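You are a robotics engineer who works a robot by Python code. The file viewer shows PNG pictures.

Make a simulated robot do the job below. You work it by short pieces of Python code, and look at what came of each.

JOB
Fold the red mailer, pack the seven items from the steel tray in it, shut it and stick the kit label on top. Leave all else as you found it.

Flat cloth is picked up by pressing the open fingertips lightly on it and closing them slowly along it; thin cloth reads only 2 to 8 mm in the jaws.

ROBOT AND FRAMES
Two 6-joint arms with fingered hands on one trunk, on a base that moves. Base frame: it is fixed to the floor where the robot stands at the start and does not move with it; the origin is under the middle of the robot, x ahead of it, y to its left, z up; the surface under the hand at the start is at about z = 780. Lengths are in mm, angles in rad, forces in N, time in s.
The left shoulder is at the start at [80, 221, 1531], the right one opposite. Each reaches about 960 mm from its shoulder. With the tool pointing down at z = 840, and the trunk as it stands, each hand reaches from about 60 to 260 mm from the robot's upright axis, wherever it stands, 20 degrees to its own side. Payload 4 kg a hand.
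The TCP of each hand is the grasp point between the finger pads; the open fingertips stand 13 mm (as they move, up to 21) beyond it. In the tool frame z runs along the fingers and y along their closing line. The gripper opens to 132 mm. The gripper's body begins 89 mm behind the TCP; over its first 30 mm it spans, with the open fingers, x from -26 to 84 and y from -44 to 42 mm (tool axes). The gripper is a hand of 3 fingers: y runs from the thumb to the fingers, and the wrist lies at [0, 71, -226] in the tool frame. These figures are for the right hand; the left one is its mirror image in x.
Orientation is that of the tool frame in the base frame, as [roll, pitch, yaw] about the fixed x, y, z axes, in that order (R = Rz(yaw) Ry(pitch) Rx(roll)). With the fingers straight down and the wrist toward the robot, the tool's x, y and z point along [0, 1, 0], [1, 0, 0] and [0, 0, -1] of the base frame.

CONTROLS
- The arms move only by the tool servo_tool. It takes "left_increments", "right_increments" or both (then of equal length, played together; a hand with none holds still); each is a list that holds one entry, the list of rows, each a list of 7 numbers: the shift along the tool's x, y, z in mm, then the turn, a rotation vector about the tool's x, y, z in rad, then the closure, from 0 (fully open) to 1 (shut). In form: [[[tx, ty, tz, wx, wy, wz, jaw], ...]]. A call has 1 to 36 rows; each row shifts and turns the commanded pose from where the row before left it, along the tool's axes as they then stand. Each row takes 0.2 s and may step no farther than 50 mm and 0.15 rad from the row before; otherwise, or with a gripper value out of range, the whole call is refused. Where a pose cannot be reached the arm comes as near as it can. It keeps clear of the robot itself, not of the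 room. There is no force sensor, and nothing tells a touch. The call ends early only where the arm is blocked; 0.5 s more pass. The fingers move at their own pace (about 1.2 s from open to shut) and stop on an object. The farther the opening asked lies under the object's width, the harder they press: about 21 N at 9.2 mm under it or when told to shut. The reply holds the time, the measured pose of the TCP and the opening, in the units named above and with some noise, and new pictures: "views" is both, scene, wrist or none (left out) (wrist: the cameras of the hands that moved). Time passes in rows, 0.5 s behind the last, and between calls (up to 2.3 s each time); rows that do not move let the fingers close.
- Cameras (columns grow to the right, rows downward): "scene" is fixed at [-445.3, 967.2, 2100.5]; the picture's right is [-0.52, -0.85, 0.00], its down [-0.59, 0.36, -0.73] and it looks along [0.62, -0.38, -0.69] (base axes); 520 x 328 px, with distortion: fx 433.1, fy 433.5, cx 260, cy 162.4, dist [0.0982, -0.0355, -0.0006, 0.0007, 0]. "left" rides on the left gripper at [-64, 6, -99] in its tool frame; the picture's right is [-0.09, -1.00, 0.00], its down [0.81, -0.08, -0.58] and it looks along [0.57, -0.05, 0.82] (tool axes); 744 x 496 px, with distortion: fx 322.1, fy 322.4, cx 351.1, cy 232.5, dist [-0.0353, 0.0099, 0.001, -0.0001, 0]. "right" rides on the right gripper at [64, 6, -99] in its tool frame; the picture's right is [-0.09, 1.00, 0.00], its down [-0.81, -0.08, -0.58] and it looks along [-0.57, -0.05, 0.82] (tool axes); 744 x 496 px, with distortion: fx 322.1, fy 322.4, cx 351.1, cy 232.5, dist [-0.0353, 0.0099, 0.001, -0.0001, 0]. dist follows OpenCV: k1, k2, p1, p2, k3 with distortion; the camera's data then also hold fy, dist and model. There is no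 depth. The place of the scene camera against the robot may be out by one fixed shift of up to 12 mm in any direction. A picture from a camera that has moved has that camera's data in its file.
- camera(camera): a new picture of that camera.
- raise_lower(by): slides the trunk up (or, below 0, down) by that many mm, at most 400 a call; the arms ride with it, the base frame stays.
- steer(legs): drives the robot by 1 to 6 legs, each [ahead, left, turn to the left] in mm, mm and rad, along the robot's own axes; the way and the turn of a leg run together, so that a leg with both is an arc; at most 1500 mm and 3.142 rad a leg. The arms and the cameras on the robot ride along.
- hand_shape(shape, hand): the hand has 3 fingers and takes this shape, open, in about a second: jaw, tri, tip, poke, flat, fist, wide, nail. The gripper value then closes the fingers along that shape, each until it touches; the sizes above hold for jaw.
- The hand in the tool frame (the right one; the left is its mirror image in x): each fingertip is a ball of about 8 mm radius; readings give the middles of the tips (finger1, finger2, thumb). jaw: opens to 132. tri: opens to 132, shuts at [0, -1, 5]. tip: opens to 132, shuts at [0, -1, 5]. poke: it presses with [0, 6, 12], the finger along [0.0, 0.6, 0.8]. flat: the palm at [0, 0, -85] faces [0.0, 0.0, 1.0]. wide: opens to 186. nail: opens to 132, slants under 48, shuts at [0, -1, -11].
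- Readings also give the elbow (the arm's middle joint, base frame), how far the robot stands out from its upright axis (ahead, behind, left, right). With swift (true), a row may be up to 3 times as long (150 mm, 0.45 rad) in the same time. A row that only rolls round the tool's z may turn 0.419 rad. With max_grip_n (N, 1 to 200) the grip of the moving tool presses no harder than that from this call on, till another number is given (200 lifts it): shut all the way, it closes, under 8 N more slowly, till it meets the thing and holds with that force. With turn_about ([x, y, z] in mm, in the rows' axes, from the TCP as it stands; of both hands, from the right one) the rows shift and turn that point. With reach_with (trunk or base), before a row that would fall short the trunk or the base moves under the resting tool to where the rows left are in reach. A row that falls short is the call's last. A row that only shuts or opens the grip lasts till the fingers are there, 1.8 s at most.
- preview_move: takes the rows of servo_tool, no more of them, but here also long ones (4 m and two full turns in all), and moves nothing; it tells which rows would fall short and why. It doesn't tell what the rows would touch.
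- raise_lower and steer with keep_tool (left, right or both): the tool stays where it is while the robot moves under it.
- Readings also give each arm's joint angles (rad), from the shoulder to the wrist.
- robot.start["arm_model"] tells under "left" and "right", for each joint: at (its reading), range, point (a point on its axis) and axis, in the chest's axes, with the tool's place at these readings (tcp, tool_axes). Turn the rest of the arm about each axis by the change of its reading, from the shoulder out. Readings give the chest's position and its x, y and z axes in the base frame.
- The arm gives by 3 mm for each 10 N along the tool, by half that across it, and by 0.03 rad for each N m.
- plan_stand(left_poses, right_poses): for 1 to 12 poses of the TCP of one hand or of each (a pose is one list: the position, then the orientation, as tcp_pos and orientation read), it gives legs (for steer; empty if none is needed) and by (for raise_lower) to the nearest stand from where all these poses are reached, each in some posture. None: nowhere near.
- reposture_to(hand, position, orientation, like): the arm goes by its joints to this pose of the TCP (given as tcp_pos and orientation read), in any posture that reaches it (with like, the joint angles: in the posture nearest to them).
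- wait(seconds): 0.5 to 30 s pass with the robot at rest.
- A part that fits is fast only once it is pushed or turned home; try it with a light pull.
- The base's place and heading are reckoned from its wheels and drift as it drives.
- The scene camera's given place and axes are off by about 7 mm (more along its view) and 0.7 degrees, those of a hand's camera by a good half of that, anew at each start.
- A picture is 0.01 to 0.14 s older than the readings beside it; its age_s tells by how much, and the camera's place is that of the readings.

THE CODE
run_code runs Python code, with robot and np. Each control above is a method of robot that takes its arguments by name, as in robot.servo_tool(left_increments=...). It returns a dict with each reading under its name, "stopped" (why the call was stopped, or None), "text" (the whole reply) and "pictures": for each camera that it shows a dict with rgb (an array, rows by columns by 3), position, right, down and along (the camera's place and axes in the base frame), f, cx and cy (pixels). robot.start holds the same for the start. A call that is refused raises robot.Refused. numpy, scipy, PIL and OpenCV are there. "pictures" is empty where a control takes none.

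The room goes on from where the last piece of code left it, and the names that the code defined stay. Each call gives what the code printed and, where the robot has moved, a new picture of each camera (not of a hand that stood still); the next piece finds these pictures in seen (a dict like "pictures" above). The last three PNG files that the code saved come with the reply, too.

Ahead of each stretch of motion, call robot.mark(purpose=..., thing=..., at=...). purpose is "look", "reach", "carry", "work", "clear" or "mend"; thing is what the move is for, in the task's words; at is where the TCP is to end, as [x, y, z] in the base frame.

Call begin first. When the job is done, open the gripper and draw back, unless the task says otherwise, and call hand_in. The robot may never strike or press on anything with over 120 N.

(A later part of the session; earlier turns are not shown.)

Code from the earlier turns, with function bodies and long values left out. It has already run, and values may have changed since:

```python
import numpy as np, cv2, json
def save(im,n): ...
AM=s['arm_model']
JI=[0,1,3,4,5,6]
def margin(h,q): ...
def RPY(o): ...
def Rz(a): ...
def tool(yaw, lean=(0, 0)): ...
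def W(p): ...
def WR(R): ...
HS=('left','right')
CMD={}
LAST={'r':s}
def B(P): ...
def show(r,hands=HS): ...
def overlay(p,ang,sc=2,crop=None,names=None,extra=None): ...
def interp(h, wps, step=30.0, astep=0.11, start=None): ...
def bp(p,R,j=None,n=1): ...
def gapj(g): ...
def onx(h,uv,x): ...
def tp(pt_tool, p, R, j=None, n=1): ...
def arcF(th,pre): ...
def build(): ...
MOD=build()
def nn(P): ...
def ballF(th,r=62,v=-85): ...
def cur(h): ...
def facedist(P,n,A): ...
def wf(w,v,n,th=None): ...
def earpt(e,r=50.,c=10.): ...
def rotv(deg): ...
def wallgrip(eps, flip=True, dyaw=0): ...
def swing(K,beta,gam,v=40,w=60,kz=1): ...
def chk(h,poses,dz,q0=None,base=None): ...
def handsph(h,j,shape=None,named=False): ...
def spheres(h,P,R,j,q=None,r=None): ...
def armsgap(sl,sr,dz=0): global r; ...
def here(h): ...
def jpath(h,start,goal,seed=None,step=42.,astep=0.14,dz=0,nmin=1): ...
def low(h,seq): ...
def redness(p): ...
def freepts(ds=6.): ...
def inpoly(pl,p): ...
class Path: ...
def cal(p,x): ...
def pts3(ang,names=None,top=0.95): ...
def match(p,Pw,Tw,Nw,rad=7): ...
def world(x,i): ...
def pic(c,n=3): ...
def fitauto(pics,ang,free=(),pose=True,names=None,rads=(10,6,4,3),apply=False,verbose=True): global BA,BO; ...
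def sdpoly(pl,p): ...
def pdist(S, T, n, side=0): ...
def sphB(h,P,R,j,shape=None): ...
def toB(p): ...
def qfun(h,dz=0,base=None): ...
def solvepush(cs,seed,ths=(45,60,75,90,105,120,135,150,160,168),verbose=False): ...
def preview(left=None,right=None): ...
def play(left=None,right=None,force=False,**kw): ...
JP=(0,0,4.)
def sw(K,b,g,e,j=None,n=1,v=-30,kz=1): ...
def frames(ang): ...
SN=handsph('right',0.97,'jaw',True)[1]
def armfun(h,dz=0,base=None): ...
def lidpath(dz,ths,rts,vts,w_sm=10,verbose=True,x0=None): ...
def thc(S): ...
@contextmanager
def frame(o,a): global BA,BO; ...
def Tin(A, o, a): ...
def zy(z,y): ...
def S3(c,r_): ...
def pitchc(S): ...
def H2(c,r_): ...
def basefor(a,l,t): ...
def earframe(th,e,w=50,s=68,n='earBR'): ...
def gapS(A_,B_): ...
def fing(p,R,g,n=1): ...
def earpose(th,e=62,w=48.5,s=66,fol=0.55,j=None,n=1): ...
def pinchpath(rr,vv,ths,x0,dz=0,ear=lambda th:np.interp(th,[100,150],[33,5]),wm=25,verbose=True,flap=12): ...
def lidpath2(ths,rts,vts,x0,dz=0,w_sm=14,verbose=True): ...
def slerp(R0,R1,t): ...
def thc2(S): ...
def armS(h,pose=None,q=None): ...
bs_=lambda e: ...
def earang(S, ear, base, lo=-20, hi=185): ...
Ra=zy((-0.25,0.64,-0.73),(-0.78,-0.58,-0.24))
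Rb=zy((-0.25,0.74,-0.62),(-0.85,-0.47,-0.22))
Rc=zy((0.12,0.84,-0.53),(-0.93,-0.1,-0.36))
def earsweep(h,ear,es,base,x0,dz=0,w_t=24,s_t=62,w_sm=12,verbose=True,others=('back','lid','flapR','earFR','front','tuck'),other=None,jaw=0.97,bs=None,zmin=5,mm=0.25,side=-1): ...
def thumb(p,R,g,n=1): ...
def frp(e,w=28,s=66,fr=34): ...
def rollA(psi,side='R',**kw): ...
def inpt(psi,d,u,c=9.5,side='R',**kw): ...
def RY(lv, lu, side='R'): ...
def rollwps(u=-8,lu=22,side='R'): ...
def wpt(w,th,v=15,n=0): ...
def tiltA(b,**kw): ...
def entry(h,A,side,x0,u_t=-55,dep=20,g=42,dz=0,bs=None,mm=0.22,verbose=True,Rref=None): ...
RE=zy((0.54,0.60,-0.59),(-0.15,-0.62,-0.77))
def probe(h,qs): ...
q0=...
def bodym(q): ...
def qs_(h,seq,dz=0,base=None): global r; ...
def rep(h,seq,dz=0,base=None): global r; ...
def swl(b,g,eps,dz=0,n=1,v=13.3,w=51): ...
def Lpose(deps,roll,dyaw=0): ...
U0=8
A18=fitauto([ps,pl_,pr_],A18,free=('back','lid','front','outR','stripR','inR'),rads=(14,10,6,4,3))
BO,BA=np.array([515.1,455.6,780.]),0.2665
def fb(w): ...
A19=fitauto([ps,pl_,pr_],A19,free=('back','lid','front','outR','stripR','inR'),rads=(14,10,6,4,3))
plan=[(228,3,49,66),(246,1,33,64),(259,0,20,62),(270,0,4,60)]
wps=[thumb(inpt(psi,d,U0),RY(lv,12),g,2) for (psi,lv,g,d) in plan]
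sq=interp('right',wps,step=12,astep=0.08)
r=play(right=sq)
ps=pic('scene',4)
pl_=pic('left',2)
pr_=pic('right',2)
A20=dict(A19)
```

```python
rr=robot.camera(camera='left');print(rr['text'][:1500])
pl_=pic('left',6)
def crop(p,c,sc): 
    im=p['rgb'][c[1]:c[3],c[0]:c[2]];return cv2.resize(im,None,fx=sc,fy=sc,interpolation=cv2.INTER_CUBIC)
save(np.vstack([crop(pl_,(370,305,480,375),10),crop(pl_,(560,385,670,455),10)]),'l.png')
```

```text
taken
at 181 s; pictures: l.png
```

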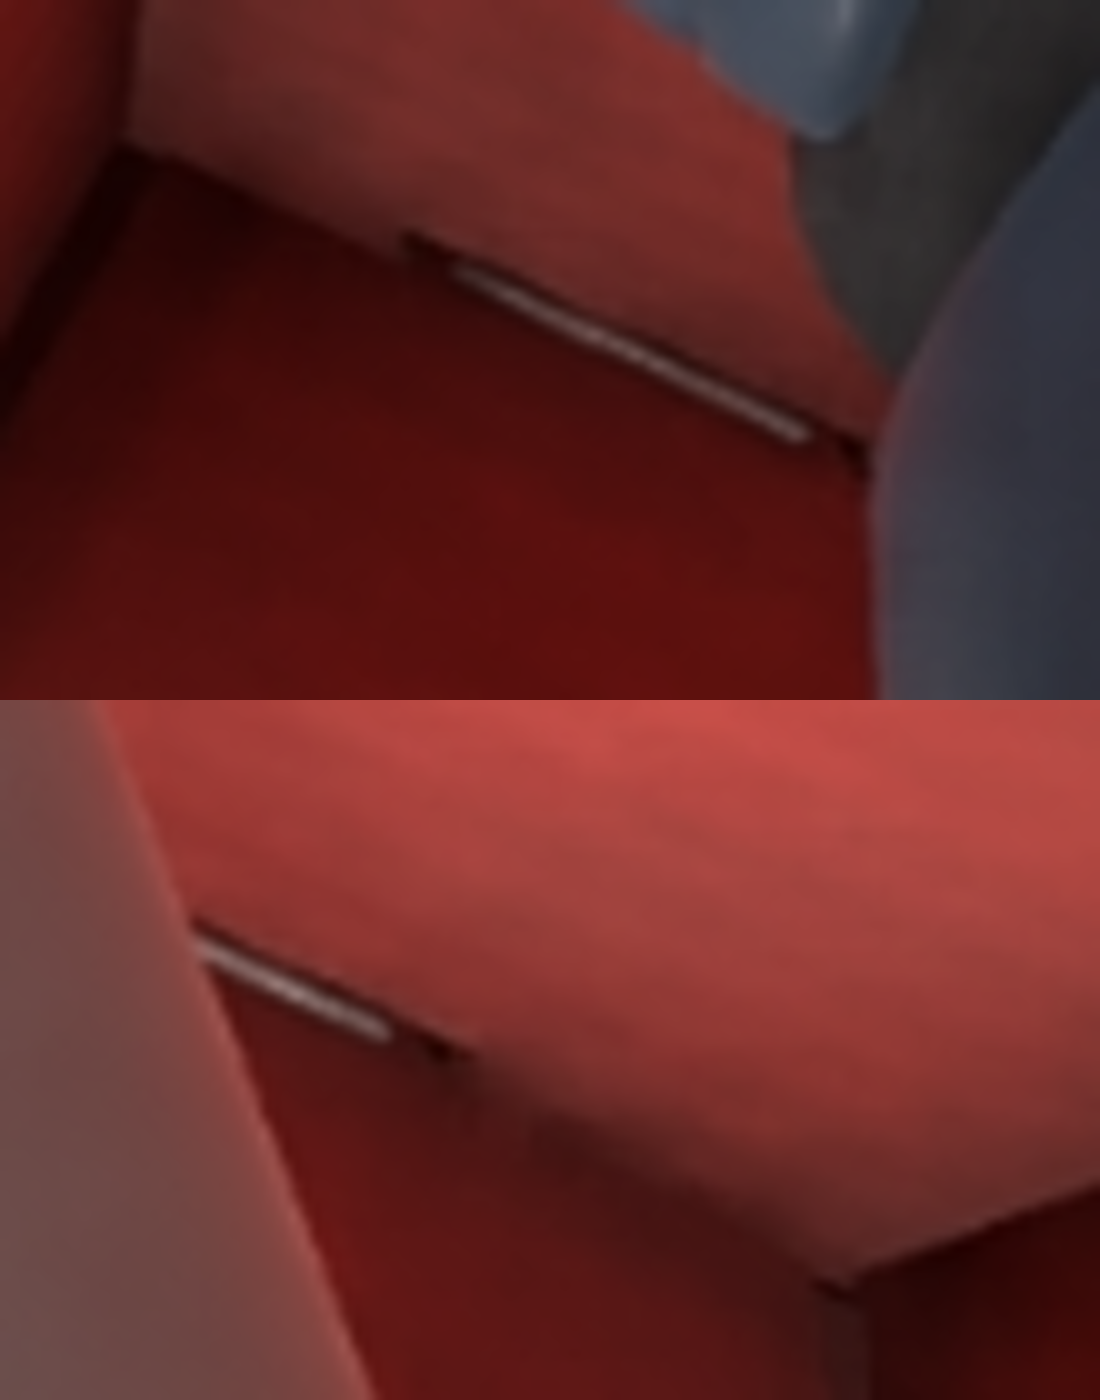

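```python
r=robot.wait(seconds=0.5);show(r)
print([k for k in r.keys()])
print(r['text'][600:])
A20=fitauto([ps,pl_,pr_],A20,free=('back','lid','front','outR'),rads=(8,6,4,3))
```

```text
t 181.4 stopped None chest [73.8, 264.5, 1389.5] base [69.0, 266.4, 0.303]
left box [-84.8  16.3  53.3] err [ 1.  -0.7  3.4] rerr [ 0.006 -0.008  0.004] gap 3.8 marg [1.58 1.15 0.75 2.71 0.43 0.13]
   tips tool [[-11.7, 10.6, 4.6], [11.6, 10.0, 4.0], [-0.1, -5.0, 2.1]] box [[-96.1, 28.2, 52.0], [-95.7, 5.5, 57.1], [-81.5, 15.5, 49.1]]
right box [   6.6 -137.5   31.1] err [-0.5 -3.   2.7] rerr [ 0.006 -0.003 -0.004] gap 15.9 marg [1.69 1.08 0.76 2.21 0.61 1.29]
   tips tool [[11.4, 8.1, 2.0], [-12.2, 7.5, 1.5], [0.0, -12.8, 1.9]] box [[18.2, -145.6, 31.5], [-5.0, -144.9, 27.0], [7.1, -124.7, 29.3]]
['stopped', 'text', 'time_s', 'left_tcp_pos', 'left_orientation', 'left_finger_gap', 'left_shape', 'left_fingertips', 'left_joint angles', 'left_elbow', 'right_tcp_pos', 'right_orientation', 'right_finger_gap', 'right_shape', 'right_fingertips', 'right_joint angles', 'right_elbow', 'trunk travel left (down, up)', 'robot x, y, heading', 'stands out', 'chest position', 'chest axes', 'pictures']
 1010.4]
trunk travel left (down, up): [-643.0, 197.0]
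robot x, y, heading: [69.0, 266.4, 0.303]
stands out: [542.0, 290.0, 309.0, 305.0]
chest position: [73.8, 264.5, 1389.5]
chest axes: [[0.9543, 0.2988, -0.001], [-0.2988, 0.9543, 0.0008], [0.0012, -0.0005, 1.0]]
fit BO [518.3 455.6 780. ] BA 0.2537 {'back': 89.9, 'lid': 0.1, 'front': 90.0, 'outR': 77.6} n [264, 49, 0] med 0.32
at 181 s; pictures: scene
```

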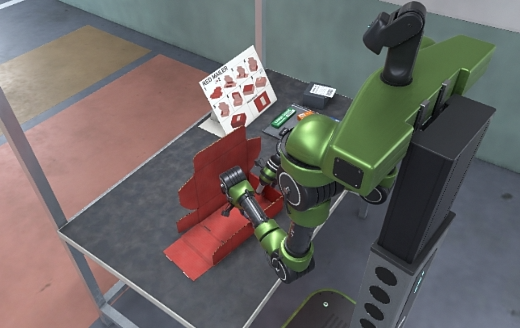

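```python
for n in MOD: print(n,MOD[n][0],MOD[n][1],MOD[n][2],np.array(MOD[n][3]).round(1).tolist())
print(AM['left']['range'],AM['right']['range'],JI)
A20.update({'outR':90,'stripR':90,'inR':90,'back':90,'lid':0,'front':90})
ps=pic('scene',6)
A20=fitauto([ps,pl_],A20,free=('lid','earBL','earFL'),rads=(8,6,4,3),names=['base','back','lid','tuck','flapL','flapR','earBL','earFL','front','outL','inL'] if 'base' in MOD else None)
```

```text
base None None None [[-93.0, -139.5], [93.0, -139.5], [93.0, 139.5], [-93.0, 139.5]]
front base (-93.0, 0) (0, 1, 0) [[-93.0, -136.5], [-93.0, 136.5], [-174.5, 136.5], [-174.5, -136.5]]
back base (93.0, 0) (0, -1, 0) [[93.0, -136.5], [93.0, 136.5], [174.5, 136.5], [174.5, -136.5]]
lid back (174.5, 0) (0, -1, 0) [[174.5, -127.5], [174.5, 127.5], [354.5, 127.5], [354.5, -127.5]]
tuck lid (354.5, 0) (0, -1, 0) [[354.5, -124.0], [354.5, 124.0], [411.5, 124.0], [425.5, 118.0], [431.5, 104.0], [431.5, -104.0], [425.5, -118.0], [411.5, -124.0]]
earBL back (0, 136.5) (1, 0, 0) [[95.0, 136.5], [95.0, 222.0], [98.5, 225.0], [156.5, 225.0], [169.0, 200.5], [172.5, 136.5]]
earFL front (0, 136.5) (1, 0, 0) [[-95.0, 136.5], [-95.0, 222.0], [-98.5, 225.0], [-156.5, 225.0], [-169.0, 200.5], [-172.5, 136.5]]
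outL base (0, 139.5) (1, 0, 0) [[-93.5, 139.5], [93.5, 139.5], [93.5, 223.0], [-93.5, 223.0]]
stripL outL (0, 223.0) (1, 0, 0) [[-89.0, 223.0], [89.0, 223.0], [89.0, 230.5], [-89.0, 230.5]]
inL stripL (0, 230.5) (1, 0, 0) [[-89.0, 230.5], [89.0, 230.5], [85.0, 311.5], [66.0, 311.5], [65.0, 314.5], [35.0, 314.5], [34.0, 311.5], [-34.0, 311.5], [-35.0, 314.5], [-65.0, 314.5], [-66.0, 311.5], [-85.0, 311.5]]
flapL lid (0, 127.5) (1, 0, 0) [[176.5, 127.5], [179.5, 142.5], [194.5, 163.5], [219.5, 183.5], [253.5, 202.5], [321.5, 202.5], [348.5, 127.5]]
earBR back (0, -136.5) (-1, 0, 0) [[95.0, -136.5], [95.0, -222.0], [98.5, -225.0], [156.5, -225.0], [169.0, -200.5], [172.5, -136.5]]
earFR front (0, -136.5) (-1, 0, 0) [[-95.0, -136.5], [-95.0, -222.0], [-98.5, -225.0], [-156.5, -225.0], [-169.0, -200.5], [-172.5, -136.5]]
outR base (0, -139.5) (-1, 0, 0) [[-93.5, -139.5], [93.5, -139.5], [93.5, -223.0], [-93.5, -223.0]]
stripR outR (0, -223.0) (-1, 0, 0) [[-89.0, -223.0], [89.0, -223.0], [89.0, -230.5], [-89.0, -230.5]]
inR stripR (0, -230.5) (-1, 0, 0) [[-89.0, -230.5], [89.0, -230.5], [85.0, -311.5], [66.0, -311.5], [65.0, -314.5], [35.0, -314.5], [34.0, -311.5], [-34.0, -311.5], [-35.0, -314.5], [-65.0, -314.5], [-66.0, -311.5], [-85.0, -311.5]]
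flapR lid (0, -127.5) (-1, 0, 0) [[176.5, -127.5], [179.5, -142.5], [194.5, -163.5], [219.5, -183.5], [253.5, -202.5], [321.5, -202.5], [348.5, -127.5]]
[[-1.8675, 1.8675], [-1.15192, 2.16421], [0.0, 0.0], [0.03491, 2.56563], [-2.86234, 2.86234], [-2.00713, 2.00713], [-3.00197, 3.00197]] [[-1.8675, 1.8675], [-1.15192, 2.16421], [0.0, 0.0], [0.03491, 2.56563], [-2.86234, 2.86234], [-2.00713, 2.00713], [-3.00197, 3.00197]] [0, 1, 3, 4, 5, 6]
fit BO [518.1 456.8 780. ] BA 0.2534 {'lid': 0.0, 'earBL': -9.3, 'earFL': 0.6} n [226, 45] med 0.04
at 181 s; pictures: none, as the robot has not moved
```

```python
BO,BA=np.array([518.1,456.8,780.]),0.2534
r=LAST['r']
AB={'outR':90,'stripR':90,'inR':90,'back':90,'lid':0,'front':90,'earFR':90,'earBR':90,'earBL':-9,'earFL':0}
Mv=np.diag([1,-1,1.]);Mx_=np.diag([-1,1,1.])
def mR(R): return Mv@R@Mx_
def relbase(ah,lf,dh):
    # robot stand such that the box centre is ah ahead and lf to the left, heading = BA+dh
    h=BA+dh;return (BO[0]-ah*np.cos(h)+lf*np.sin(h),BO[1]-ah*np.sin(h)-lf*np.cos(h),h)
print(relbase(485,47,0.05),B([69,266.4,780]))
ptsR=[(136,-212),(112,-208),(88,-199),(64,-186),(42,-168),(28,-146),(27,-122),(36,-103),(48,-91),(57,-87)]
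for lf in (47,-47):
    bs=relbase(485,lf,0.05);f,inv=armfun('left',0,bs)
    for seed in ([0,0,0,1.5,0,-1.4,-2.5],[0,0,0,1.5,-0.6,-1.4,-1.7],[0.3,0,0,1.2,-1.5,-1.4,-1.7]):
        q,e=inv(np.array([112,208,28.]),mR(Ra),seed);print(lf,q.round(2),round(e,4),margin('left',q).round(2))
    q,e=inv(np.array([-58,272,42.]),mR(RE),[0,0,0,1.5,-0.6,-1.4,-1.7]);print('entry',q.round(2),round(e,4),margin('left',q).round(2),bodym(q))
```

```text
(np.float64(69.29382465715004), np.float64(267.04484994044833), 0.3034) [-482.491  -71.732    0.   ]
47 [ 0.39  0.77  0.    0.53  1.17 -1.44 -3.  ] 1.5869 [1.48 1.39 0.5  1.69 0.57 0.  ]
47 [ 0.4   0.82  0.    0.36  1.2  -1.41 -3.  ] 1.5056 [1.47 1.35 0.32 1.66 0.6  0.  ]
47 [ 0.39  1.07  0.    0.03  1.23 -1.31 -3.  ] 1.468 [1.48 1.1  0.   1.63 0.7  0.  ]
entry [ 0.87  0.03  0.    1.3  -1.62  1.95 -2.05] 0.0001 [1.   1.19 1.26 1.24 0.05 0.95] 0.45387728202381317
-47 [ 0.24  0.83  0.    0.31  1.24 -1.32 -3.  ] 1.2901 [1.63 1.33 0.27 1.62 0.69 0.  ]
-47 [ 0.24  0.74  0.    0.53  1.21 -1.35 -3.  ] 1.5584 [1.62 1.42 0.5  1.65 0.66 0.  ]
-47 [ 0.24  0.83  0.    0.31  1.24 -1.32 -3.  ] 1.2901 [1.63 1.33 0.27 1.62 0.69 0.  ]
entry [ 0.67 -0.14  0.    1.49 -1.57  1.76 -2.04] 0.0009 [1.19 1.01 1.08 1.29 0.25 0.96] 0.27516469138136734
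at 181 s; pictures: none, as the robot has not moved
```

```python
for h in HS: print(h,{k:np.round(v,2).tolist() for k,v in AM[h].items() if k in('at','axis')})
def allik(h,P,R,bs=None,dz=0,n=25):
    f,inv=armfun(h,dz,bs);rg=np.array(AM[h]['range']);rs=np.random.RandomState(0);out=[]
    for i in range(n):
        s=rs.uniform(rg[:,0],rg[:,1]);s[0]*=0.4;s[1]=0.1;s[3]=1.4
        q,e=inv(np.array(P,float),R,s)
        if e<2e-3 and not any(np.abs(q-o).max()<0.05 for o in out): out.append(q)
    return out
for nm,P,R in (('Ra',(112,-208,28),Ra),('Rb',(42,-168,28),Rb),('Rc',(57,-87,28),Rc),('RE',(-58,-272,42),RE)):
    print(nm,'R',[q.round(2).tolist() for q in allik('right',P,R)])
    for lf in (47,-47): print('   L',lf,[q.round(2).tolist() for q in allik('left',Mv@np.array(P,float),mR(R),relbase(485,lf,0.05))])
```

```text
left {'at': [-0.0, 0.64, 0.0, 0.99, -0.0, -1.82, -0.0], 'axis': [[-0.0, 0.0, 1.0], [-0.0, -1.0, 0.0], [0.0, 0.0, 0.0], [-0.0, -1.0, 0.0], [-1.0, 0.0, -0.06], [-0.0, -1.0, -0.0], [0.19, -0.0, 0.98]]}
right {'at': [0.06, 0.8, 0.0, 0.53, -0.04, -2.03, -0.06], 'axis': [[0.0, -0.0, -1.0], [-0.06, -1.0, -0.0], [0.0, 0.0, 0.0], [-0.06, -1.0, -0.0], [0.97, -0.05, -0.23], [-0.05, -1.0, 0.04], [-0.64, 0.0, -0.77]]}
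Ra R [[0.25, 0.42, 0.0, 0.93, -1.96, 1.35, -0.93], [0.25, 0.42, 0.0, 0.93, 1.18, -1.35, 2.21]]
   L 47 []
   L -47 [[0.22, 0.61, 0.0, 0.62, -1.94, 1.37, -1.08], [0.22, 0.61, 0.0, 0.62, 1.2, -1.37, 2.07]]
Rb R [[0.23, 0.19, 0.0, 1.21, -1.88, 1.32, -0.74], [0.23, 0.19, 0.0, 1.21, 1.26, -1.32, 2.4]]
   L 47 [[0.39, 0.41, 0.0, 0.88, -1.92, 1.53, -0.93], [0.39, 0.41, 0.0, 0.88, 1.23, -1.53, 2.22]]
   L -47 [[0.21, 0.31, 0.0, 1.03, -1.88, 1.38, -0.82], [0.21, 0.31, 0.0, 1.03, 1.26, -1.38, 2.32]]
Rc R [[0.03, -0.02, 0.0, 1.36, -1.59, 0.76, -0.82], [0.03, -0.02, 0.0, 1.36, 1.55, -0.76, 2.32]]
   L 47 [[0.28, 0.12, 0.0, 1.21, -1.64, 1.1, -0.87], [0.28, 0.12, 0.0, 1.21, 1.5, -1.1, 2.27]]
   L -47 [[0.04, 0.07, 0.0, 1.26, -1.6, 0.87, -0.84], [0.04, 0.07, 0.0, 1.26, 1.54, -0.87, 2.3]]
RE R [[0.72, -0.28, 0.0, 1.61, -1.56, 1.71, -2.05], [0.72, -0.28, 0.0, 1.61, 1.58, -1.71, 1.09]]
   L 47 [[0.87, 0.03, 0.0, 1.3, -1.62, 1.95, -2.05], [0.87, 0.03, 0.0, 1.3, 1.52, -1.95, 1.09]]
   L -47 [[0.67, -0.14, 0.0, 1.49, -1.57, 1.76, -2.04], [0.67, -0.14, 0.0, 1.49, 1.57, -1.76, 1.1]]
at 181 s; pictures: none, as the robot has not moved
```

```python
BSm=relbase(478,-45,-0.05)
RH=tool(0,(14,0))
PH=np.array([-93,-28,47.])-RH@np.array(JP)
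print('hold',PH,[q.round(2).tolist() for q in allik('right',PH,RH,BSm)])
qh=[q for q in allik('right',PH,RH,BSm) if q[5]<0][0]
fR_,invR_=armfun('right',0,BSm);_,_,_,FAh=fR_(qh[JI]);SRh=np.r_[sphB('right',PH,RH,1.0,'jaw'),FAh]
# front-left ear, natural hand
fL_,invL_=armfun('left',0,BSm)
q0,e=invL_(np.array([-108,198,55.]),tool(0,(5,0)),[0,0,0,1.6,0,-1.5,0]);print(q0.round(2),e)
oth=('back','lid','flapL','earBL','front','tuck')
FLs=earsweep('left','earFL',[0,20,45,70,95,115,135,150,158],AB,q0[JI],w_t=52,s_t=62,others=oth,other=SRh,bs=BSm)
print()
AB2=dict(AB,earFL=84)
oth=('back','lid','flapL','earFL','front','tuck')
BLs=earsweep('left','earBL',[-9,10,30,50,70,90,110,130,145,158],AB2,np.array([0.25,0.42,0.93,1.18,-1.35,2.21]),w_t=28,s_t=64,others=oth,other=SRh,bs=BSm)
```

```text
hold [-93.968 -28.     50.881] []
Traceback (most recent call last):
  File "code126", line 5, in <module>
    qh=[q for q in allik('right',PH,RH,BSm) if q[5]<0][0]
       ~~~~~~~~~~~~~~~~~~~~~~~~~~~~~~~~~~~~~~~~~~~~~~~^^^
IndexError: list index out of range
at 181 s; pictures: none, as the robot has not moved
```

```python
print(B([BSm[0],BSm[1],780]))
for yaw in (0,20,40,180,-180+20):
  for lean in (14,25,35):
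    RH=Rz(np.radians(yaw))@tool(0,(lean,0)) if abs(yaw)<90 else tool(yaw,(lean,0))
    PH=np.array([-93,-28,47.])-RH@np.array(JP)
    print(yaw,lean,[(q.round(2).tolist(),round(bodym(q),2)) for q in allik('right',PH,RH,BSm,n=12) if q[5]<0])
```

```text
[-475.154   68.834    0.   ]
0 14 []
0 25 []
0 35 [([-0.53, -0.28, 0.0, 2.07, 0.04, -1.87, 0.49], np.float64(0.82))]
20 14 []
20 25 []
20 35 [([-0.44, -0.3, 0.0, 2.08, 0.01, -1.87, 0.04], np.float64(0.8))]
40 14 []
40 25 []
40 35 [([-0.35, -0.29, 0.0, 2.07, -0.03, -1.87, -0.41], np.float64(0.81))]
180 14 [([-0.63, -0.4, 0.0, 2.09, -0.59, -0.93, -2.39], np.float64(0.7))]
180 25 [([-0.73, -0.48, 0.0, 2.06, -0.92, -0.8, -2.06], np.float64(0.62))]
180 35 [([-0.83, -0.53, 0.0, 2.0, -1.3, -0.79, -1.69], np.float64(0.57))]
-160 14 [([-0.53, -0.43, 0.0, 2.11, -0.23, -0.78, -2.95], np.float64(0.67))]
-160 25 [([-0.62, -0.51, 0.0, 2.08, -0.57, -0.55, -2.65], np.float64(0.59))]
-160 35 [([-0.72, -0.56, 0.0, 2.02, -1.14, -0.46, -2.12], np.float64(0.54))]
at 181 s; pictures: none, as the robot has not moved
```

```python
RH=tool(180,(5,0))
PH=np.array([-93,-18,48.])-RH@np.array(JP)
qh=[q for q in allik('right',PH,RH,BSm) if q[5]<0][0];print(qh.round(2),bodym(qh))
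fR_,invR_=armfun('right',0,BSm);_,_,_,FAh=fR_(qh[JI]);SRh=np.r_[sphB('right',PH,RH,1.0,'jaw'),FAh]
fL_,invL_=armfun('left',0,BSm)
for yaw in (0,45,90):
  for ln in (0,15,30):
    print(yaw,ln,[(q.round(2).tolist(),round(bodym(q),2)) for q in allik('left',(-108,198,55),tool(yaw,(ln,0)),BSm,n=10) if q[5]<0])
AB2=dict(AB,earFL=84)
oth=('back','lid','flapL','earFL','front','tuck')
BLs=earsweep('left','earBL',[-9,10,30,50,70,90,110,130,145,158],AB2,np.array([0.25,0.42,0.93,1.18,-1.35,2.21]),w_t=28,s_t=64,others=oth,other=SRh,bs=BSm)
```

```text
[-0.59 -0.31  0.    2.07 -0.42 -1.1  -2.54] 0.7928521090550945
0 0 []
0 15 []
0 30 [([-0.32, -0.36, 0.0, 2.16, 0.07, -1.96, 0.39], np.float64(0.74))]
45 0 []
45 15 [([-0.09, -0.28, 0.0, 2.1, 0.55, -1.96, 1.04], np.float64(0.82))]
45 30 [([-0.13, -0.45, 0.0, 2.19, 0.47, -1.65, 0.89], np.float64(0.65))]
90 0 [([-0.01, -0.26, 0.0, 2.06, 0.71, -1.71, 1.77], np.float64(0.84))]
90 15 [([-0.03, -0.43, 0.0, 2.16, 0.68, -1.45, 1.57], np.float64(0.67))]
90 30 [([-0.05, -0.58, 0.0, 2.19, 0.72, -1.14, 1.32], np.float64(0.52))]
-9 [135. 213.  31.] z [-0.28 -0.49 -0.82] y [-0.64  0.73 -0.22] f210 w 41 s 96 d -1 cost 21 q [ 0.22  0.52  0.85  1.08 -1.42  2.07]
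10 [108. 202.  28.] z [-0.36 -0.51 -0.78] y [-0.62  0.76 -0.21] f210 w 39 s 83 d -0 cost 0 q [ 0.21  0.5   0.85  1.09 -1.48  2.1 ]
30 [ 86. 197.  28.] z [-0.42 -0.52 -0.74] y [-0.61  0.77 -0.2 ] f200 w 28 s 64 d 0 cost 0 q [ 0.21  0.49  0.84  1.11 -1.54  2.12]
50 [ 63. 187.  28.] z [-0.49 -0.53 -0.69] y [-0.59  0.79 -0.19] f200 w 29 s 69 d 0 cost 0 q [ 0.2   0.47  0.84  1.13 -1.59  2.15]
70 [ 37. 178.  30.] z [-0.56 -0.53 -0.64] y [-0.56  0.81 -0.18] th00 w 27 s 61 d 0 cost 0 q [ 0.18  0.45  0.84  1.15 -1.66  2.18]
90 [ 27. 158.  30.] z [-0.56 -0.6  -0.57] y [-0.6   0.77 -0.22] th10 w 41 s 46 d -0 cost 1 q [ 0.17  0.43  0.83  1.23 -1.63  2.2 ]
110 [ 28. 138.  29.] z [-0.45 -0.76 -0.48] y [-0.7   0.63 -0.34] th10 w 42 s 42 d -0 cost 7 q [ 0.19  0.36  0.83  1.42 -1.55  2.15]
130 [ 35. 119.  31.] z [-0.24 -0.87 -0.42] y [-0.68  0.46 -0.56] th20 w 69 s 16 d -0 cost 15 q [ 0.2   0.27  0.88  1.65 -1.48  1.94]
145 [ 42. 101.  32.] z [-0.07 -0.87 -0.49] y [-0.49  0.46 -0.74] th20 w 80 s 32 d -0 cost 11 q [ 0.16  0.19  1.    1.73 -1.46  1.66]
158 [53. 86. 33.] z [ 0.05 -0.86 -0.51] y [-0.37  0.46 -0.81] th12 w 75 s 47 d -0 cost 4 q [ 0.12  0.16  1.04  1.77 -1.42  1.48]
at 181 s; pictures: none, as the robot has not moved
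```

```python
def sweeprep(h,path,ear,A,others,bs,other=None,jaw=0.97,q0=None):
    f,inv=armfun(h,0,bs);q=q0
    for P,R in path:
        q,e=inv(np.array(P,float),R,q);FA=f(q[JI])[3];S=sphB(h,np.array(P,float),R,jaw,'jaw');SA=np.r_[S,FA]
        ea=earang(S,ear,A);T=frames(A)
        cl={n:(int(pdist(SA,T,n).min()),(SN+['fa']*6)[pdist(SA,T,n).argmin()]) for n in others}
        print(np.round(P),'ear',ea,{k:v for k,v in cl.items() if v[0]<15},'low %.0f'%(S[:,2]-S[:,3]).min(),'m %.2f'%min(margin(h,q).min(),q[3]-0.3),'b %.2f'%bodym(q),'e%.3f'%e,'oth',None if other is None else int(gapS(SA,other).min()),q[JI].round(1))
Rs=[Ra,Ra,slerp(Ra,Rb,.33),slerp(Ra,Rb,.66),Rb,slerp(Rb,Rc,.2),slerp(Rb,Rc,.45),slerp(Rb,Rc,.7),slerp(Rb,Rc,.9),Rc]
path=[((u,-v,28),mR(R)) for (u,v),R in zip(ptsR,Rs)]
sweeprep('left',path,'earBL',AB2,oth,BSm,SRh,q0=[0.25,0.42,0,0.93,1.18,-1.35,2.21])
print()
oth2=('back','lid','flapL','earBL','front','tuck')
for seed in ([-0.01,-0.26,2.06,0.71,-1.71,1.77],[0.1,-0.3,2.0,1.1,-1.5,1.3]):
    FLs=earsweep('left','earFL',[0,20,45,70,95,115,135,150,158],AB,np.array(seed),w_t=52,s_t=62,others=oth2,other=SRh,bs=BSm);print()
```

```text
[136 212  28] ear (np.float64(-7.0), 'f210', 38, 92) {} low 5 m 0.48 b 1.06 e0.000 oth 224 [ 0.3  0.5  0.8  1.2 -1.3  2.2]
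[112 208  28] ear (np.float64(9.0), 'f210', 38, 86) {} low 5 m 0.64 b 0.95 e0.000 oth 217 [ 0.3  0.4  0.9  1.2 -1.4  2.2]
[ 88 199  28] ear (np.float64(28.0), 'f200', 29, 61) {} low 5 m 0.64 b 0.87 e0.000 oth 215 [ 0.3  0.3  1.   1.2 -1.4  2.3]
[ 64 186  28] ear (np.float64(53.0), 'f200', 29, 63) {} low 5 m 0.65 b 0.79 e0.000 oth 213 [ 0.3  0.3  1.1  1.2 -1.4  2.3]
[ 42 168  28] ear (np.float64(76.0), 'f200', 30, 71) {} low 5 m 0.61 b 0.74 e0.000 oth 188 [ 0.2  0.2  1.2  1.3 -1.3  2.4]
[ 28 146  28] ear (np.float64(98.0), 'th00', 26, 57) {'earFL': (3, 'f201')} low 4 m 0.58 b 0.69 e0.000 oth 162 [ 0.2  0.1  1.3  1.3 -1.2  2.4]
[ 27 122  28] ear (np.float64(120.0), 'th00', 26, 61) {'back': (13, 'th20'), 'earFL': (-7, 'f212')} low 4 m 0.58 b 0.73 e0.000 oth 141 [ 0.2  0.   1.4  1.4 -1.1  2.4]
[ 36 103  28] ear (np.float64(148.0), 'th20', 62, 18) {'back': (7, 'th20'), 'lid': (14, 'th20'), 'earFL': (-8, 'f221')} low 4 m 0.61 b 0.82 e0.000 oth 130 [ 0.1 -0.   1.4  1.4 -0.9  2.4]
[48 91 28] ear (np.float64(185.0), 'th20', 63, 15) {'back': (-1, 'th20'), 'lid': (6, 'th21'), 'flapL': (8, 'th21'), 'earFL': (-1, 'f222')} low 4 m 0.65 b 0.92 e0.000 oth 129 [ 0.1 -0.   1.4  1.5 -0.8  2.4]
[57 87 28] ear (np.float64(185.0), 'th20', 63, 18) {'back': (-9, 'th20'), 'lid': (1, 'th21'), 'flapL': (3, 'th21'), 'earFL': (5, 'f222')} low 4 m 0.68 b 0.97 e0.000 oth 130 [ 0.  -0.   1.4  1.5 -0.8  2.3]

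0 [-115.  189.   59.] z [ 0.01 -0.03 -1.  ] y [-0.02  1.   -0.03] f110 w 69 s 76 d -0 cost 1 q [-0.02 -0.29  2.09  0.73 -1.68  1.78]
20 [-93. 192.  59.] z [ 0.08 -0.01 -1.  ] y [ 0.04  1.   -0.01] th11 w 79 s 24 d -0 cost 1 q [-0.02 -0.26  2.07  0.71 -1.67  1.7 ]
45 [-61. 197.  71.] z [ 0.17 -0.11 -0.98] y [ 0.03  0.99 -0.11] th10 w 84 s 48 d -1 cost 14 q [ 0.08 -0.23  2.05  0.82 -1.65  1.6 ]
70 [-40. 181.  69.] z [ 0.19 -0.26 -0.95] y [ 0.01  0.97 -0.26] th10 w 85 s 56 d -1 cost 14 q [ 0.12 -0.2   1.96  0.97 -1.6   1.56]
95 [-32. 155.  64.] z [ 0.15 -0.41 -0.9 ] y [-0.06  0.91 -0.42] th10 w 83 s 61 d -1 cost 10 q [ 0.13 -0.17  1.86  1.13 -1.54  1.59]
115 [-33. 132.  54.] z [ 0.08 -0.53 -0.84] y [-0.17  0.83 -0.54] th10 w 75 s 65 d -0 cost 4 q [ 0.12 -0.14  1.75  1.26 -1.48  1.66]
135 [-36. 104.  58.] z [ 0.05 -0.57 -0.82] y [-0.15  0.81 -0.57] th01 w 69 s 73 d -0 cost 1 q [ 0.06 -0.13  1.72  1.3  -1.45  1.67]
150 [-43.  87.  61.] z [ 0.03 -0.58 -0.81] y [-0.11  0.81 -0.58] f200 w 50 s 59 d 0 cost 0 q [ 0.02 -0.13  1.72  1.31 -1.45  1.67]
158 [-49.  81.  62.] z [ 0.01 -0.59 -0.81] y [-0.1   0.8  -0.59] f200 w 51 s 60 d 0 cost 0 q [ 0.   -0.13  1.72  1.32 -1.46  1.67]

0 [-116.  190.   58.] z [ 0.21 -0.3  -0.93] y [ 0.07  0.95 -0.29] f100 w 51 s 61 d -0 cost 5 q [ 0.22 -0.4   2.07  1.02 -1.65  1.38]
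20 [-93. 193.  58.] z [ 0.25 -0.29 -0.92] y [ 0.07  0.96 -0.28] f100 w 52 s 65 d 0 cost 0 q [ 0.21 -0.36  2.04  1.02 -1.62  1.37]
45 [-62. 196.  57.] z [ 0.32 -0.29 -0.9 ] y [ 0.11  0.96 -0.27] th10 w 72 s 46 d -0 cost 2 q [ 0.21 -0.31  1.99  1.03 -1.6   1.28]
70 [-40. 181.  55.] z [ 0.34 -0.39 -0.86] y [ 0.17  0.92 -0.34] th10 w 72 s 52 d -1 cost 5 q [ 0.22 -0.25  1.89  1.12 -1.6   1.2 ]
95 [-31. 156.  53.] z [ 0.3  -0.53 -0.79] y [ 0.16  0.85 -0.5 ] th10 w 73 s 54 d -1 cost 7 q [ 0.21 -0.2   1.77  1.28 -1.6   1.2 ]
115 [-32. 132.  52.] z [ 0.23 -0.63 -0.74] y [ 0.1   0.77 -0.63] th10 w 74 s 57 d -1 cost 4 q [ 0.19 -0.16  1.67  1.41 -1.59  1.26]
135 [-38. 108.  57.] z [ 0.17 -0.7  -0.69] y [ 0.07  0.71 -0.7 ] th10 w 81 s 63 d -0 cost 1 q [ 0.14 -0.15  1.63  1.49 -1.57  1.31]
150 [-47.  91.  60.] z [ 0.14 -0.72 -0.68] y [ 0.1   0.7  -0.71] f200 w 46 s 56 d 0 cost 0 q [ 0.1  -0.15  1.63  1.5  -1.57  1.31]
158 [-52.  84.  62.] z [ 0.12 -0.72 -0.68] y [ 0.12  0.69 -0.71] f200 w 48 s 58 d 0 cost 0 q [ 0.08 -0.16  1.63  1.51 -1.58  1.31]
at 181 s; pictures: none, as the robot has not moved
```

```python
oth=('back','lid','flapL','earFL','front','tuck')
BLb=earsweep('left','earBL',[167,155,140,120,100,80,60,40,20,0,-9],AB,np.array([0.15,0.0,1.45,1.4,-1.45,1.25]),w_t=42,s_t=68,others=oth,other=SRh,bs=BSm,w_sm=10)
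print()
AB3=dict(AB,earBL=95)
FLb=earsweep('left','earFL',[167,155,140,120,100,80,60,40,20,0],AB3,np.array([0.1,-0.15,1.63,1.5,-1.57,1.6]),w_t=36,s_t=68,others=oth2,other=SRh,bs=BSm,w_sm=10)
```

```text
167 [52. 68. 47.] z [ 0.42 -0.58 -0.7 ] y [ 0.25  0.82 -0.52] f100 w 43 s 68 d 1 cost 6 q [-0.03 -0.03  1.51  1.38 -1.31  1.02]
155 [41. 75. 46.] z [ 0.42 -0.58 -0.7 ] y [ 0.24  0.81 -0.53] f100 w 41 s 66 d -0 cost 0 q [-0.01 -0.06  1.54  1.39 -1.33  1.02]
140 [34. 93. 44.] z [ 0.43 -0.57 -0.7 ] y [ 0.21  0.82 -0.54] f100 w 39 s 57 d -0 cost 0 q [ 0.03 -0.09  1.57  1.39 -1.34  1.03]
120 [ 27. 122.  42.] z [ 0.45 -0.55 -0.71] y [ 0.15  0.83 -0.54] th00 w 42 s 69 d -0 cost 0 q [ 0.1  -0.13  1.6   1.39 -1.36  1.03]
100 [ 22. 146.  41.] z [ 0.46 -0.55 -0.69] y [ 0.09  0.81 -0.58] th10 w 62 s 77 d -0 cost 1 q [ 0.18 -0.15  1.6   1.43 -1.39  1.04]
80 [ 26. 170.  41.] z [ 0.45 -0.6  -0.66] y [-0.04  0.73 -0.69] th10 w 64 s 75 d -0 cost 2 q [ 0.28 -0.14  1.54  1.53 -1.41  1.1 ]
60 [ 43. 186.  49.] z [ 0.47 -0.63 -0.61] y [-0.17  0.62 -0.77] th10 w 73 s 66 d -0 cost 1 q [ 0.32 -0.11  1.5   1.64 -1.36  1.19]
40 [ 64. 199.  55.] z [ 0.51 -0.6  -0.62] y [-0.17  0.63 -0.76] f200 w 40 s 70 d -0 cost 0 q [ 0.33 -0.08  1.48  1.63 -1.33  1.18]
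20 [ 87. 209.  57.] z [ 0.49 -0.58 -0.66] y [-0.06  0.73 -0.68] f210 w 44 s 94 d -0 cost 3 q [ 0.33  0.01  1.44  1.52 -1.42  1.13]
0 [113. 209.  57.] z [ 0.42 -0.56 -0.72] y [ 0.14  0.82 -0.56] f210 w 47 s 96 d -1 cost 10 q [ 0.3   0.15  1.34  1.38 -1.57  1.05]
-9 [123. 203.  58.] z [ 0.32 -0.55 -0.77] y [ 0.29  0.83 -0.48] f210 w 50 s 96 d -1 cost 8 q [ 0.27  0.26  1.24  1.27 -1.7   1.  ]

167 [-55.  71.  47.] z [-0.03 -0.7  -0.71] y [-0.1   0.71 -0.7 ] f200 w 36 s 67 d -0 cost 1 q [ 0.03 -0.11  1.57  1.48 -1.5   1.57]
155 [-43.  78.  46.] z [-0.01 -0.69 -0.72] y [-0.11  0.72 -0.69] f200 w 35 s 66 d -0 cost 0 q [ 0.05 -0.09  1.56  1.47 -1.49  1.56]
140 [-32.  93.  44.] z [ 0.03 -0.68 -0.73] y [-0.14  0.72 -0.68] f200 w 33 s 63 d -0 cost 0 q [ 0.08 -0.09  1.56  1.45 -1.48  1.56]
120 [-27. 119.  38.] z [ 0.06 -0.67 -0.74] y [-0.2   0.72 -0.66] th00 w 40 s 74 d -0 cost 0 q [ 0.15 -0.1   1.56  1.44 -1.49  1.56]
100 [-26. 145.  36.] z [ 0.09 -0.66 -0.75] y [-0.24  0.71 -0.66] th00 w 37 s 69 d -0 cost 0 q [ 0.23 -0.12  1.58  1.42 -1.5   1.57]
80 [-31. 169.  35.] z [ 0.11 -0.65 -0.75] y [-0.29  0.71 -0.65] th00 w 36 s 68 d -0 cost 0 q [ 0.3  -0.14  1.6   1.41 -1.53  1.58]
60 [-43. 190.  35.] z [ 0.13 -0.66 -0.74] y [-0.34  0.67 -0.66] th10 w 58 s 71 d -0 cost 1 q [ 0.38 -0.17  1.62  1.43 -1.56  1.59]
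40 [-62. 205.  35.] z [ 0.16 -0.68 -0.71] y [-0.37  0.63 -0.68] th10 w 58 s 71 d -0 cost 1 q [ 0.47 -0.22  1.64  1.46 -1.6   1.57]
20 [-86. 209.  39.] z [ 0.2  -0.7  -0.69] y [-0.36  0.6  -0.72] th10 w 63 s 67 d -0 cost 1 q [ 0.54 -0.28  1.68  1.49 -1.65  1.52]
0 [-111.  202.   46.] z [ 0.18 -0.73 -0.66] y [-0.36  0.58 -0.73] f100 w 32 s 71 d -0 cost 0 q [ 0.57 -0.33  1.72  1.5  -1.7   1.55]
at 181 s; pictures: none, as the robot has not moved
```

```python
def earP(h,ear,e,R,A,w=38,s=66,jaw=0.97,c=0):
    A=dict(A);A[ear]=e;T=frames(A);Re,te=T[ear];sg=-1 if ear[-1]=='R' else 1;su=1 if ear[3]=='B' else -1
    p0=Re@np.array([su*(93+w),sg*(136.5+s),0])+te-R@np.array([0,0,5.]);n=-Re[:,2]
    for d in np.arange(60,0,-0.25):
        S=sphB(h,p0+n*d,R,jaw,'jaw')
        if pdist(S,T,ear,-1).min()<c: return p0+n*d
R0b=zy((-0.33,-0.51,-0.79),(-0.63,0.75,-0.21));R1b=zy((0.40,-0.58,-0.71),(0.22,0.82,-0.53))
def Rbl(e): return slerp(R0b,R1b,np.clip((e-25)/(150-25),0,1))
esB=[-9,8,26,45,65,85,105,125,145,158,167]
pBL=[(earP('left','earBL',e,Rbl(e),AB,w=np.interp(e,[-9,40,150],[26,28,42]),s=np.interp(e,[-9,60,167],[70,66,68])),Rbl(e)) for e in esB]
sweeprep('left',pBL,'earBL',AB,oth,BSm,SRh,q0=[0.25,0.42,0,0.93,1.18,-1.35,2.21])
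R0f=zy((0.25,-0.52,-0.81),(0.0,0.85,-0.53));R1f=zy((-0.02,-0.66,-0.75),(-0.1,0.75,-0.66))
def Rfl(e): return slerp(R0f,R1f,np.clip((e-40)/(150-40),0,1))
esF=[0,20,40,60,80,100,120,140,156,167]
pFL=[(earP('left','earFL',e,Rfl(e),AB3,w=np.interp(e,[0,150],[42,40]),s=68),Rfl(e)) for e in esF]
print();sweeprep('left',pFL,'earFL',AB3,oth2,BSm,SRh,q0=[0.25,-0.2,0,1.8,1.18,-1.35,1.3])
```

```text
[137. 203.  31.] ear (np.float64(-9.0), 'f210', 41, 88) {} low 9 m 0.40 b 1.21 e0.001 oth 220 [ 0.2  0.6  0.7  1.1 -1.4  2. ]
[110. 211.  32.] ear (np.float64(8.0), 'f210', 42, 92) {} low 9 m 0.52 b 1.07 e0.000 oth 214 [ 0.2  0.5  0.9  1.1 -1.5  2.1]
[ 85. 210.  32.] ear (np.float64(26.0), 'f200', 31, 76) {} low 10 m 0.49 b 0.96 e0.000 oth 211 [ 0.2  0.4  1.1  1.1 -1.5  2.1]
[ 60. 199.  34.] ear (np.float64(45.0), 'f200', 30, 80) {} low 12 m 0.48 b 0.83 e0.000 oth 210 [ 0.2  0.2  1.3  1.1 -1.5  2. ]
[ 40. 181.  36.] ear (np.float64(65.0), 'th10', 55, 52) {} low 15 m 0.49 b 0.74 e0.000 oth 195 [ 0.2  0.1  1.4  1.2 -1.5  1.9]
[ 28. 166.  39.] ear (np.float64(85.0), 'th11', 70, 59) {} low 19 m 0.51 b 0.69 e0.000 oth 171 [ 0.2  0.   1.5  1.2 -1.5  1.7]
[ 22. 142.  41.] ear (np.float64(105.0), 'th11', 74, 70) {'flapL': (14, 'cam')} low 22 m 0.55 b 0.73 e0.000 oth 142 [ 0.1 -0.   1.6  1.3 -1.5  1.5]
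[ 27. 114.  44.] ear (np.float64(125.0), 'th00', 44, 72) {'flapL': (11, 'cam')} low 22 m 0.61 b 0.85 e0.000 oth 116 [ 0.1 -0.1  1.6  1.3 -1.4  1.3]
[40. 93. 46.] ear (np.float64(145.0), 'f100', 40, 53) {'flapL': (12, 'cam')} low 23 m 0.64 b 0.97 e0.000 oth 101 [ 0.  -0.1  1.6  1.4 -1.4  1.1]
[48. 83. 47.] ear (np.float64(158.0), 'f100', 41, 55) {'flapL': (7, 'cam')} low 23 m 0.65 b 1.04 e0.001 oth 98 [ 0.  -0.   1.5  1.4 -1.4  1. ]
[56. 78. 47.] ear (np.float64(167.0), 'f100', 41, 57) {'back': (12, 'f100'), 'lid': (8, 'cam'), 'flapL': (0, 'cam')} low 23 m 0.67 b 1.09 e0.000 oth 98 [-0.  -0.   1.5  1.4 -1.3  1. ]

[-116.  207.   47.] ear (np.float64(0.0), 'f100', 38, 78) {} low 26 m 0.23 b 0.05 e0.000 oth 174 [ 0.5 -0.4  1.9  1.3 -1.8  1.2]
[-87. 209.  47.] ear (np.float64(20.0), 'f100', 38, 81) {} low 26 m 0.26 b 0.12 e0.000 oth 179 [ 0.4 -0.3  1.8  1.3 -1.7  1.3]
[-62. 201.  47.] ear (np.float64(40.0), 'th00', 46, 61) {} low 25 m 0.32 b 0.17 e0.000 oth 175 [ 0.4 -0.2  1.8  1.3 -1.7  1.3]
[-44. 189.  46.] ear (np.float64(60.0), 'th10', 68, 60) {} low 25 m 0.33 b 0.26 e0.000 oth 169 [ 0.3 -0.2  1.7  1.3 -1.7  1.4]
[-30. 171.  46.] ear (np.float64(80.0), 'th10', 68, 65) {} low 26 m 0.36 b 0.40 e0.000 oth 155 [ 0.3 -0.1  1.7  1.3 -1.6  1.4]
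[-23. 147.  46.] ear (np.float64(100.0), 'th10', 68, 69) {} low 26 m 0.40 b 0.52 e0.000 oth 134 [ 0.2 -0.1  1.6  1.4 -1.6  1.5]
[-26. 120.  45.] ear (np.float64(120.0), 'th10', 68, 72) {'earBL': (9, 'f100')} low 26 m 0.44 b 0.68 e0.000 oth 110 [ 0.1 -0.1  1.6  1.4 -1.6  1.5]
[-38.  97.  45.] ear (np.float64(140.0), 'f200', 34, 55) {} low 25 m 0.47 b 0.80 e0.000 oth 87 [ 0.1 -0.1  1.6  1.4 -1.5  1.6]
[-48.  85.  45.] ear (np.float64(156.0), 'f200', 34, 57) {} low 24 m 0.49 b 0.86 e0.000 oth 74 [ 0.1 -0.1  1.6  1.4 -1.5  1.6]
[-58.  78.  45.] ear (np.float64(167.0), 'f200', 34, 59) {'front': (5, 'f220')} low 24 m 0.51 b 0.89 e0.001 oth 66 [ 0.  -0.1  1.6  1.4 -1.5  1.6]
at 181 s; pictures: none, as the robot has not moved
```

```python
R1b=zy((0.50,-0.52,-0.69),(0.10,0.82,-0.55))
pBL=[(earP('left','earBL',e,Rbl(e),AB,w=np.interp(e,[-9,40,150],[26,28,42]),s=np.interp(e,[-9,60,140,167],[70,66,68,74])),Rbl(e)) for e in esB]
sweeprep('left',pBL,'earBL',AB,oth,BSm,SRh,q0=[0.25,0.42,0,0.93,1.18,-1.35,2.21])
R0f=zy((0.16,-0.30,-0.94),(0.0,0.95,-0.3));R1f=zy((-0.08,-0.60,-0.80),(-0.1,0.8,-0.6))
pFL=[(earP('left','earFL',e,Rfl(e),AB3,w=np.interp(e,[0,150],[46,42]),s=np.interp(e,[0,100,167],[64,68,74])),Rfl(e)) for e in esF]
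print();sweeprep('left',pFL,'earFL',AB3,oth2,BSm,SRh,q0=[0.25,-0.2,0,1.8,1.18,-1.35,1.3])
# carry: box relative to the robot goes from here to BSm
r=LAST['r'];x,y,hd=r['robot x, y, heading']
rel=B([BSm[0],BSm[1],780])[:2];dh=BSm[2]-BA
BA2=hd-dh;BO2=np.r_[np.array([x,y])-Rz(BA2)[:2,:2]@rel,780];print('box after arm shift',BO2.round(1),BA2)
nn_=np.array([0.913,0.407]);tt_=np.array([-0.407,0.913])
BOf=np.r_[nn_*655+tt_*(-58),780];BAf=0.419
rob=BOf[:2]+Rz(BAf)[:2,:2]@rel;hf=BAf+dh;print('final box',BOf.round(1),'robot',rob.round(1),hf,'n,t',rob@nn_,rob@tt_)
d=Rz(-hd)[:2,:2]@(rob-[x,y]);print('leg',d,hf-hd)
```

```text
[137. 203.  31.] ear (np.float64(-9.0), 'f210', 41, 88) {} low 9 m 0.40 b 1.21 e0.001 oth 220 [ 0.2  0.6  0.7  1.1 -1.4  2. ]
[110. 211.  32.] ear (np.float64(8.0), 'f210', 42, 92) {} low 9 m 0.52 b 1.07 e0.000 oth 214 [ 0.2  0.5  0.9  1.1 -1.5  2.1]
[ 85. 210.  32.] ear (np.float64(26.0), 'f200', 31, 76) {} low 10 m 0.49 b 0.96 e0.000 oth 211 [ 0.2  0.4  1.1  1.1 -1.5  2.1]
[ 60. 199.  34.] ear (np.float64(45.0), 'f200', 30, 79) {} low 12 m 0.50 b 0.81 e0.001 oth 210 [ 0.2  0.2  1.3  1.1 -1.5  2.1]
[ 40. 181.  37.] ear (np.float64(65.0), 'th10', 55, 51) {} low 16 m 0.55 b 0.71 e0.000 oth 195 [ 0.2  0.1  1.5  1.2 -1.5  1.9]
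[ 28. 166.  39.] ear (np.float64(85.0), 'th11', 70, 59) {} low 19 m 0.60 b 0.67 e0.000 oth 171 [ 0.2 -0.   1.6  1.2 -1.4  1.7]
[ 21. 143.  41.] ear (np.float64(105.0), 'th11', 74, 70) {} low 22 m 0.67 b 0.70 e0.000 oth 142 [ 0.1 -0.1  1.7  1.3 -1.3  1.6]
[ 26. 114.  44.] ear (np.float64(125.0), 'th10', 65, 77) {} low 22 m 0.77 b 0.84 e0.000 oth 114 [ 0.1 -0.1  1.7  1.3 -1.2  1.3]
[39. 91. 46.] ear (np.float64(145.0), 'th00', 46, 76) {} low 23 m 0.84 b 0.97 e0.000 oth 97 [-0.  -0.1  1.6  1.4 -1.2  1.1]
[48. 79. 46.] ear (np.float64(158.0), 'f100', 41, 58) {} low 23 m 0.87 b 0.99 e0.000 oth 92 [-0.  -0.1  1.6  1.4 -1.1  1.1]
[56. 71. 46.] ear (np.float64(167.0), 'f100', 41, 61) {'back': (13, 'f100'), 'flapL': (13, 'cam')} low 23 m 0.89 b 1.01 e0.001 oth 92 [-0.1 -0.1  1.6  1.4 -1.1  1.1]

[-115.  202.   52.] ear (np.float64(0.0), 'f100', 44, 74) {} low 33 m 0.33 b 0.16 e0.000 oth 156 [ 0.3 -0.4  2.   1.  -1.7  1.4]
[-88. 205.  51.] ear (np.float64(20.0), 'f100', 43, 78) {} low 32 m 0.33 b 0.25 e0.000 oth 163 [ 0.3 -0.3  2.   1.  -1.7  1.5]
[-68. 202.  51.] ear (np.float64(40.0), 'th11', 78, 48) {} low 32 m 0.34 b 0.34 e0.000 oth 164 [ 0.2 -0.2  1.9  1.  -1.7  1.5]
[-49. 193.  50.] ear (np.float64(60.0), 'th11', 79, 56) {} low 31 m 0.33 b 0.42 e0.000 oth 161 [ 0.2 -0.2  1.8  1.1 -1.7  1.5]
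[-32. 176.  49.] ear (np.float64(80.0), 'th11', 80, 64) {} low 31 m 0.34 b 0.54 e0.000 oth 150 [ 0.2 -0.1  1.8  1.1 -1.7  1.6]
[-22. 150.  49.] ear (np.float64(100.0), 'th10', 69, 71) {} low 30 m 0.38 b 0.70 e0.000 oth 131 [ 0.1 -0.1  1.7  1.2 -1.6  1.6]
[-23. 121.  48.] ear (np.float64(120.0), 'th10', 69, 77) {'earBL': (6, 'f100')} low 29 m 0.42 b 0.84 e0.000 oth 106 [ 0.1 -0.   1.6  1.2 -1.6  1.6]
[-36.  94.  47.] ear (np.float64(140.0), 'f200', 37, 58) {} low 27 m 0.46 b 0.96 e0.000 oth 80 [ 0.  -0.1  1.6  1.3 -1.5  1.7]
[-46.  80.  47.] ear (np.float64(156.0), 'f200', 37, 61) {} low 26 m 0.48 b 1.01 e0.000 oth 66 [ 0.  -0.1  1.6  1.3 -1.5  1.7]
[-56.  72.  47.] ear (np.float64(167.0), 'f200', 37, 64) {'front': (10, 'f220')} low 26 m 0.51 b 1.01 e0.001 oth 56 [-0.  -0.1  1.6  1.3 -1.5  1.7]
box after arm shift [538.7 366.1 780. ] 0.353
final box [621.6 213.6 780. ] robot [159.6  83.2] 0.369 n,t 179.54358494944287 11.014508893843633
leg [  31.774 -201.882] 0.066
at 181 s; pictures: none, as the robot has not moved
```

```python
r=LAST['r']
meas={h:(B(r[h+'_tcp_pos']),Rz(-BA)@RPY(r[h+'_orientation'])) for h in HS}
pr=[(CMD['right'][0]+[0,0,-3.5],CMD['right'][1],1.0,2)]
sqR=interp('right',pr);sqL=here('left')*len(sqR)
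n=6;wl=[];wr=[]
for i in range(n+1):
    f=i/n;f=f*f*(3-2*f)*0.5+f*0.5
    with frame(BO+(BO2-BO)*f,BA+(BA2-BA)*f):
        dz=3 if i==0 else 7
        wl.append((W(meas['left'][0]+[0,0,dz]),WR(meas['left'][1]),1.0));wr.append((W(meas['right'][0]+[0,0,dz]),WR(meas['right'][1]),1.0))
sqL+=wl;sqR+=wr
rep('left',sqL);rep('right',sqR)
robot.mark(purpose='carry',thing='red mailer',at=sqR[-1][0].round().tolist())
r=play(left=sqL,right=sqR);BO,BA=BO2.copy(),BA2;show(r)
```

```text
left 9 rows; margin 0.12 (row 0, joint 5) body 1.12 (row 2) low 33
right 9 rows; margin 0.36 (row 8, joint 4) body 0.84 (row 8) low 9
left rows 9 min margin 0.12 at 0 end 0.45 q [-0.52  0.08  0.    1.73  0.08 -1.55 -2.55]
right rows 9 min margin 0.36 at 8 end 0.36 q [ 0.09 -0.03  0.    1.78  0.73 -1.64  1.44]
t 183.7 stopped None chest [75.7, 265.0, 1389.2] base [69.0, 266.4, 0.303]
left box [-92.1 -87.9  60.9] err [ 0.  -0.9  0.6] rerr [ 0.002 -0.    -0.001] gap 3.5 marg [1.34 1.23 0.81 2.79 0.46 0.45]
   tips tool [[-12.5, 8.9, 3.6], [11.9, 8.6, 4.0], [-0.5, -6.0, 2.1]] box [[-102.7, -76.4, 59.5], [-100.5, -100.2, 64.0], [-87.8, -88.0, 56.1]]
right box [  14.9 -232.6   41. ] err [-1.2 -3.   2.9] rerr [ 0.003 -0.003  0.003] gap 13.4 marg [1.76 1.1  0.75 2.13 0.35 1.57]
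   tips tool [[12.0, 6.2, 3.0], [-11.8, 7.1, 1.7], [0.1, -13.8, 1.8]] box [[27.9, -237.3, 40.6], [4.6, -240.8, 36.7], [13.8, -218.8, 39.4]]
t 183.7 stopped None chest [75.7, 265.0, 1389.2] base [69.0, 266.4, 0.303]
left box [-88.3  13.9  60.9] err [-0.1 -0.9  0.6] rerr [ 0.002 -0.    -0.001] gap 3.5 marg [1.34 1.23 0.81 2.79 0.46 0.45]
   tips tool [[-12.5, 8.9, 3.6], [11.9, 8.6, 4.0], [-0.5, -6.0, 2.1]] box [[-97.7, 26.5, 59.5], [-97.8, 2.5, 64.0], [-84.1, 13.4, 56.1]]
right box [   3.8 -140.6   41. ] err [-1.5 -2.8  2.9] rerr [ 0.003 -0.003  0.003] gap 13.4 marg [1.76 1.1  0.75 2.13 0.35 1.57]
   tips tool [[12.0, 6.2, 3.0], [-11.8, 7.1, 1.7], [0.1, -13.8, 1.8]] box [[16.2, -146.7, 40.6], [-7.3, -147.9, 36.7], [4.1, -126.8, 39.4]]
at 184 s; pictures: scene, right, left
```

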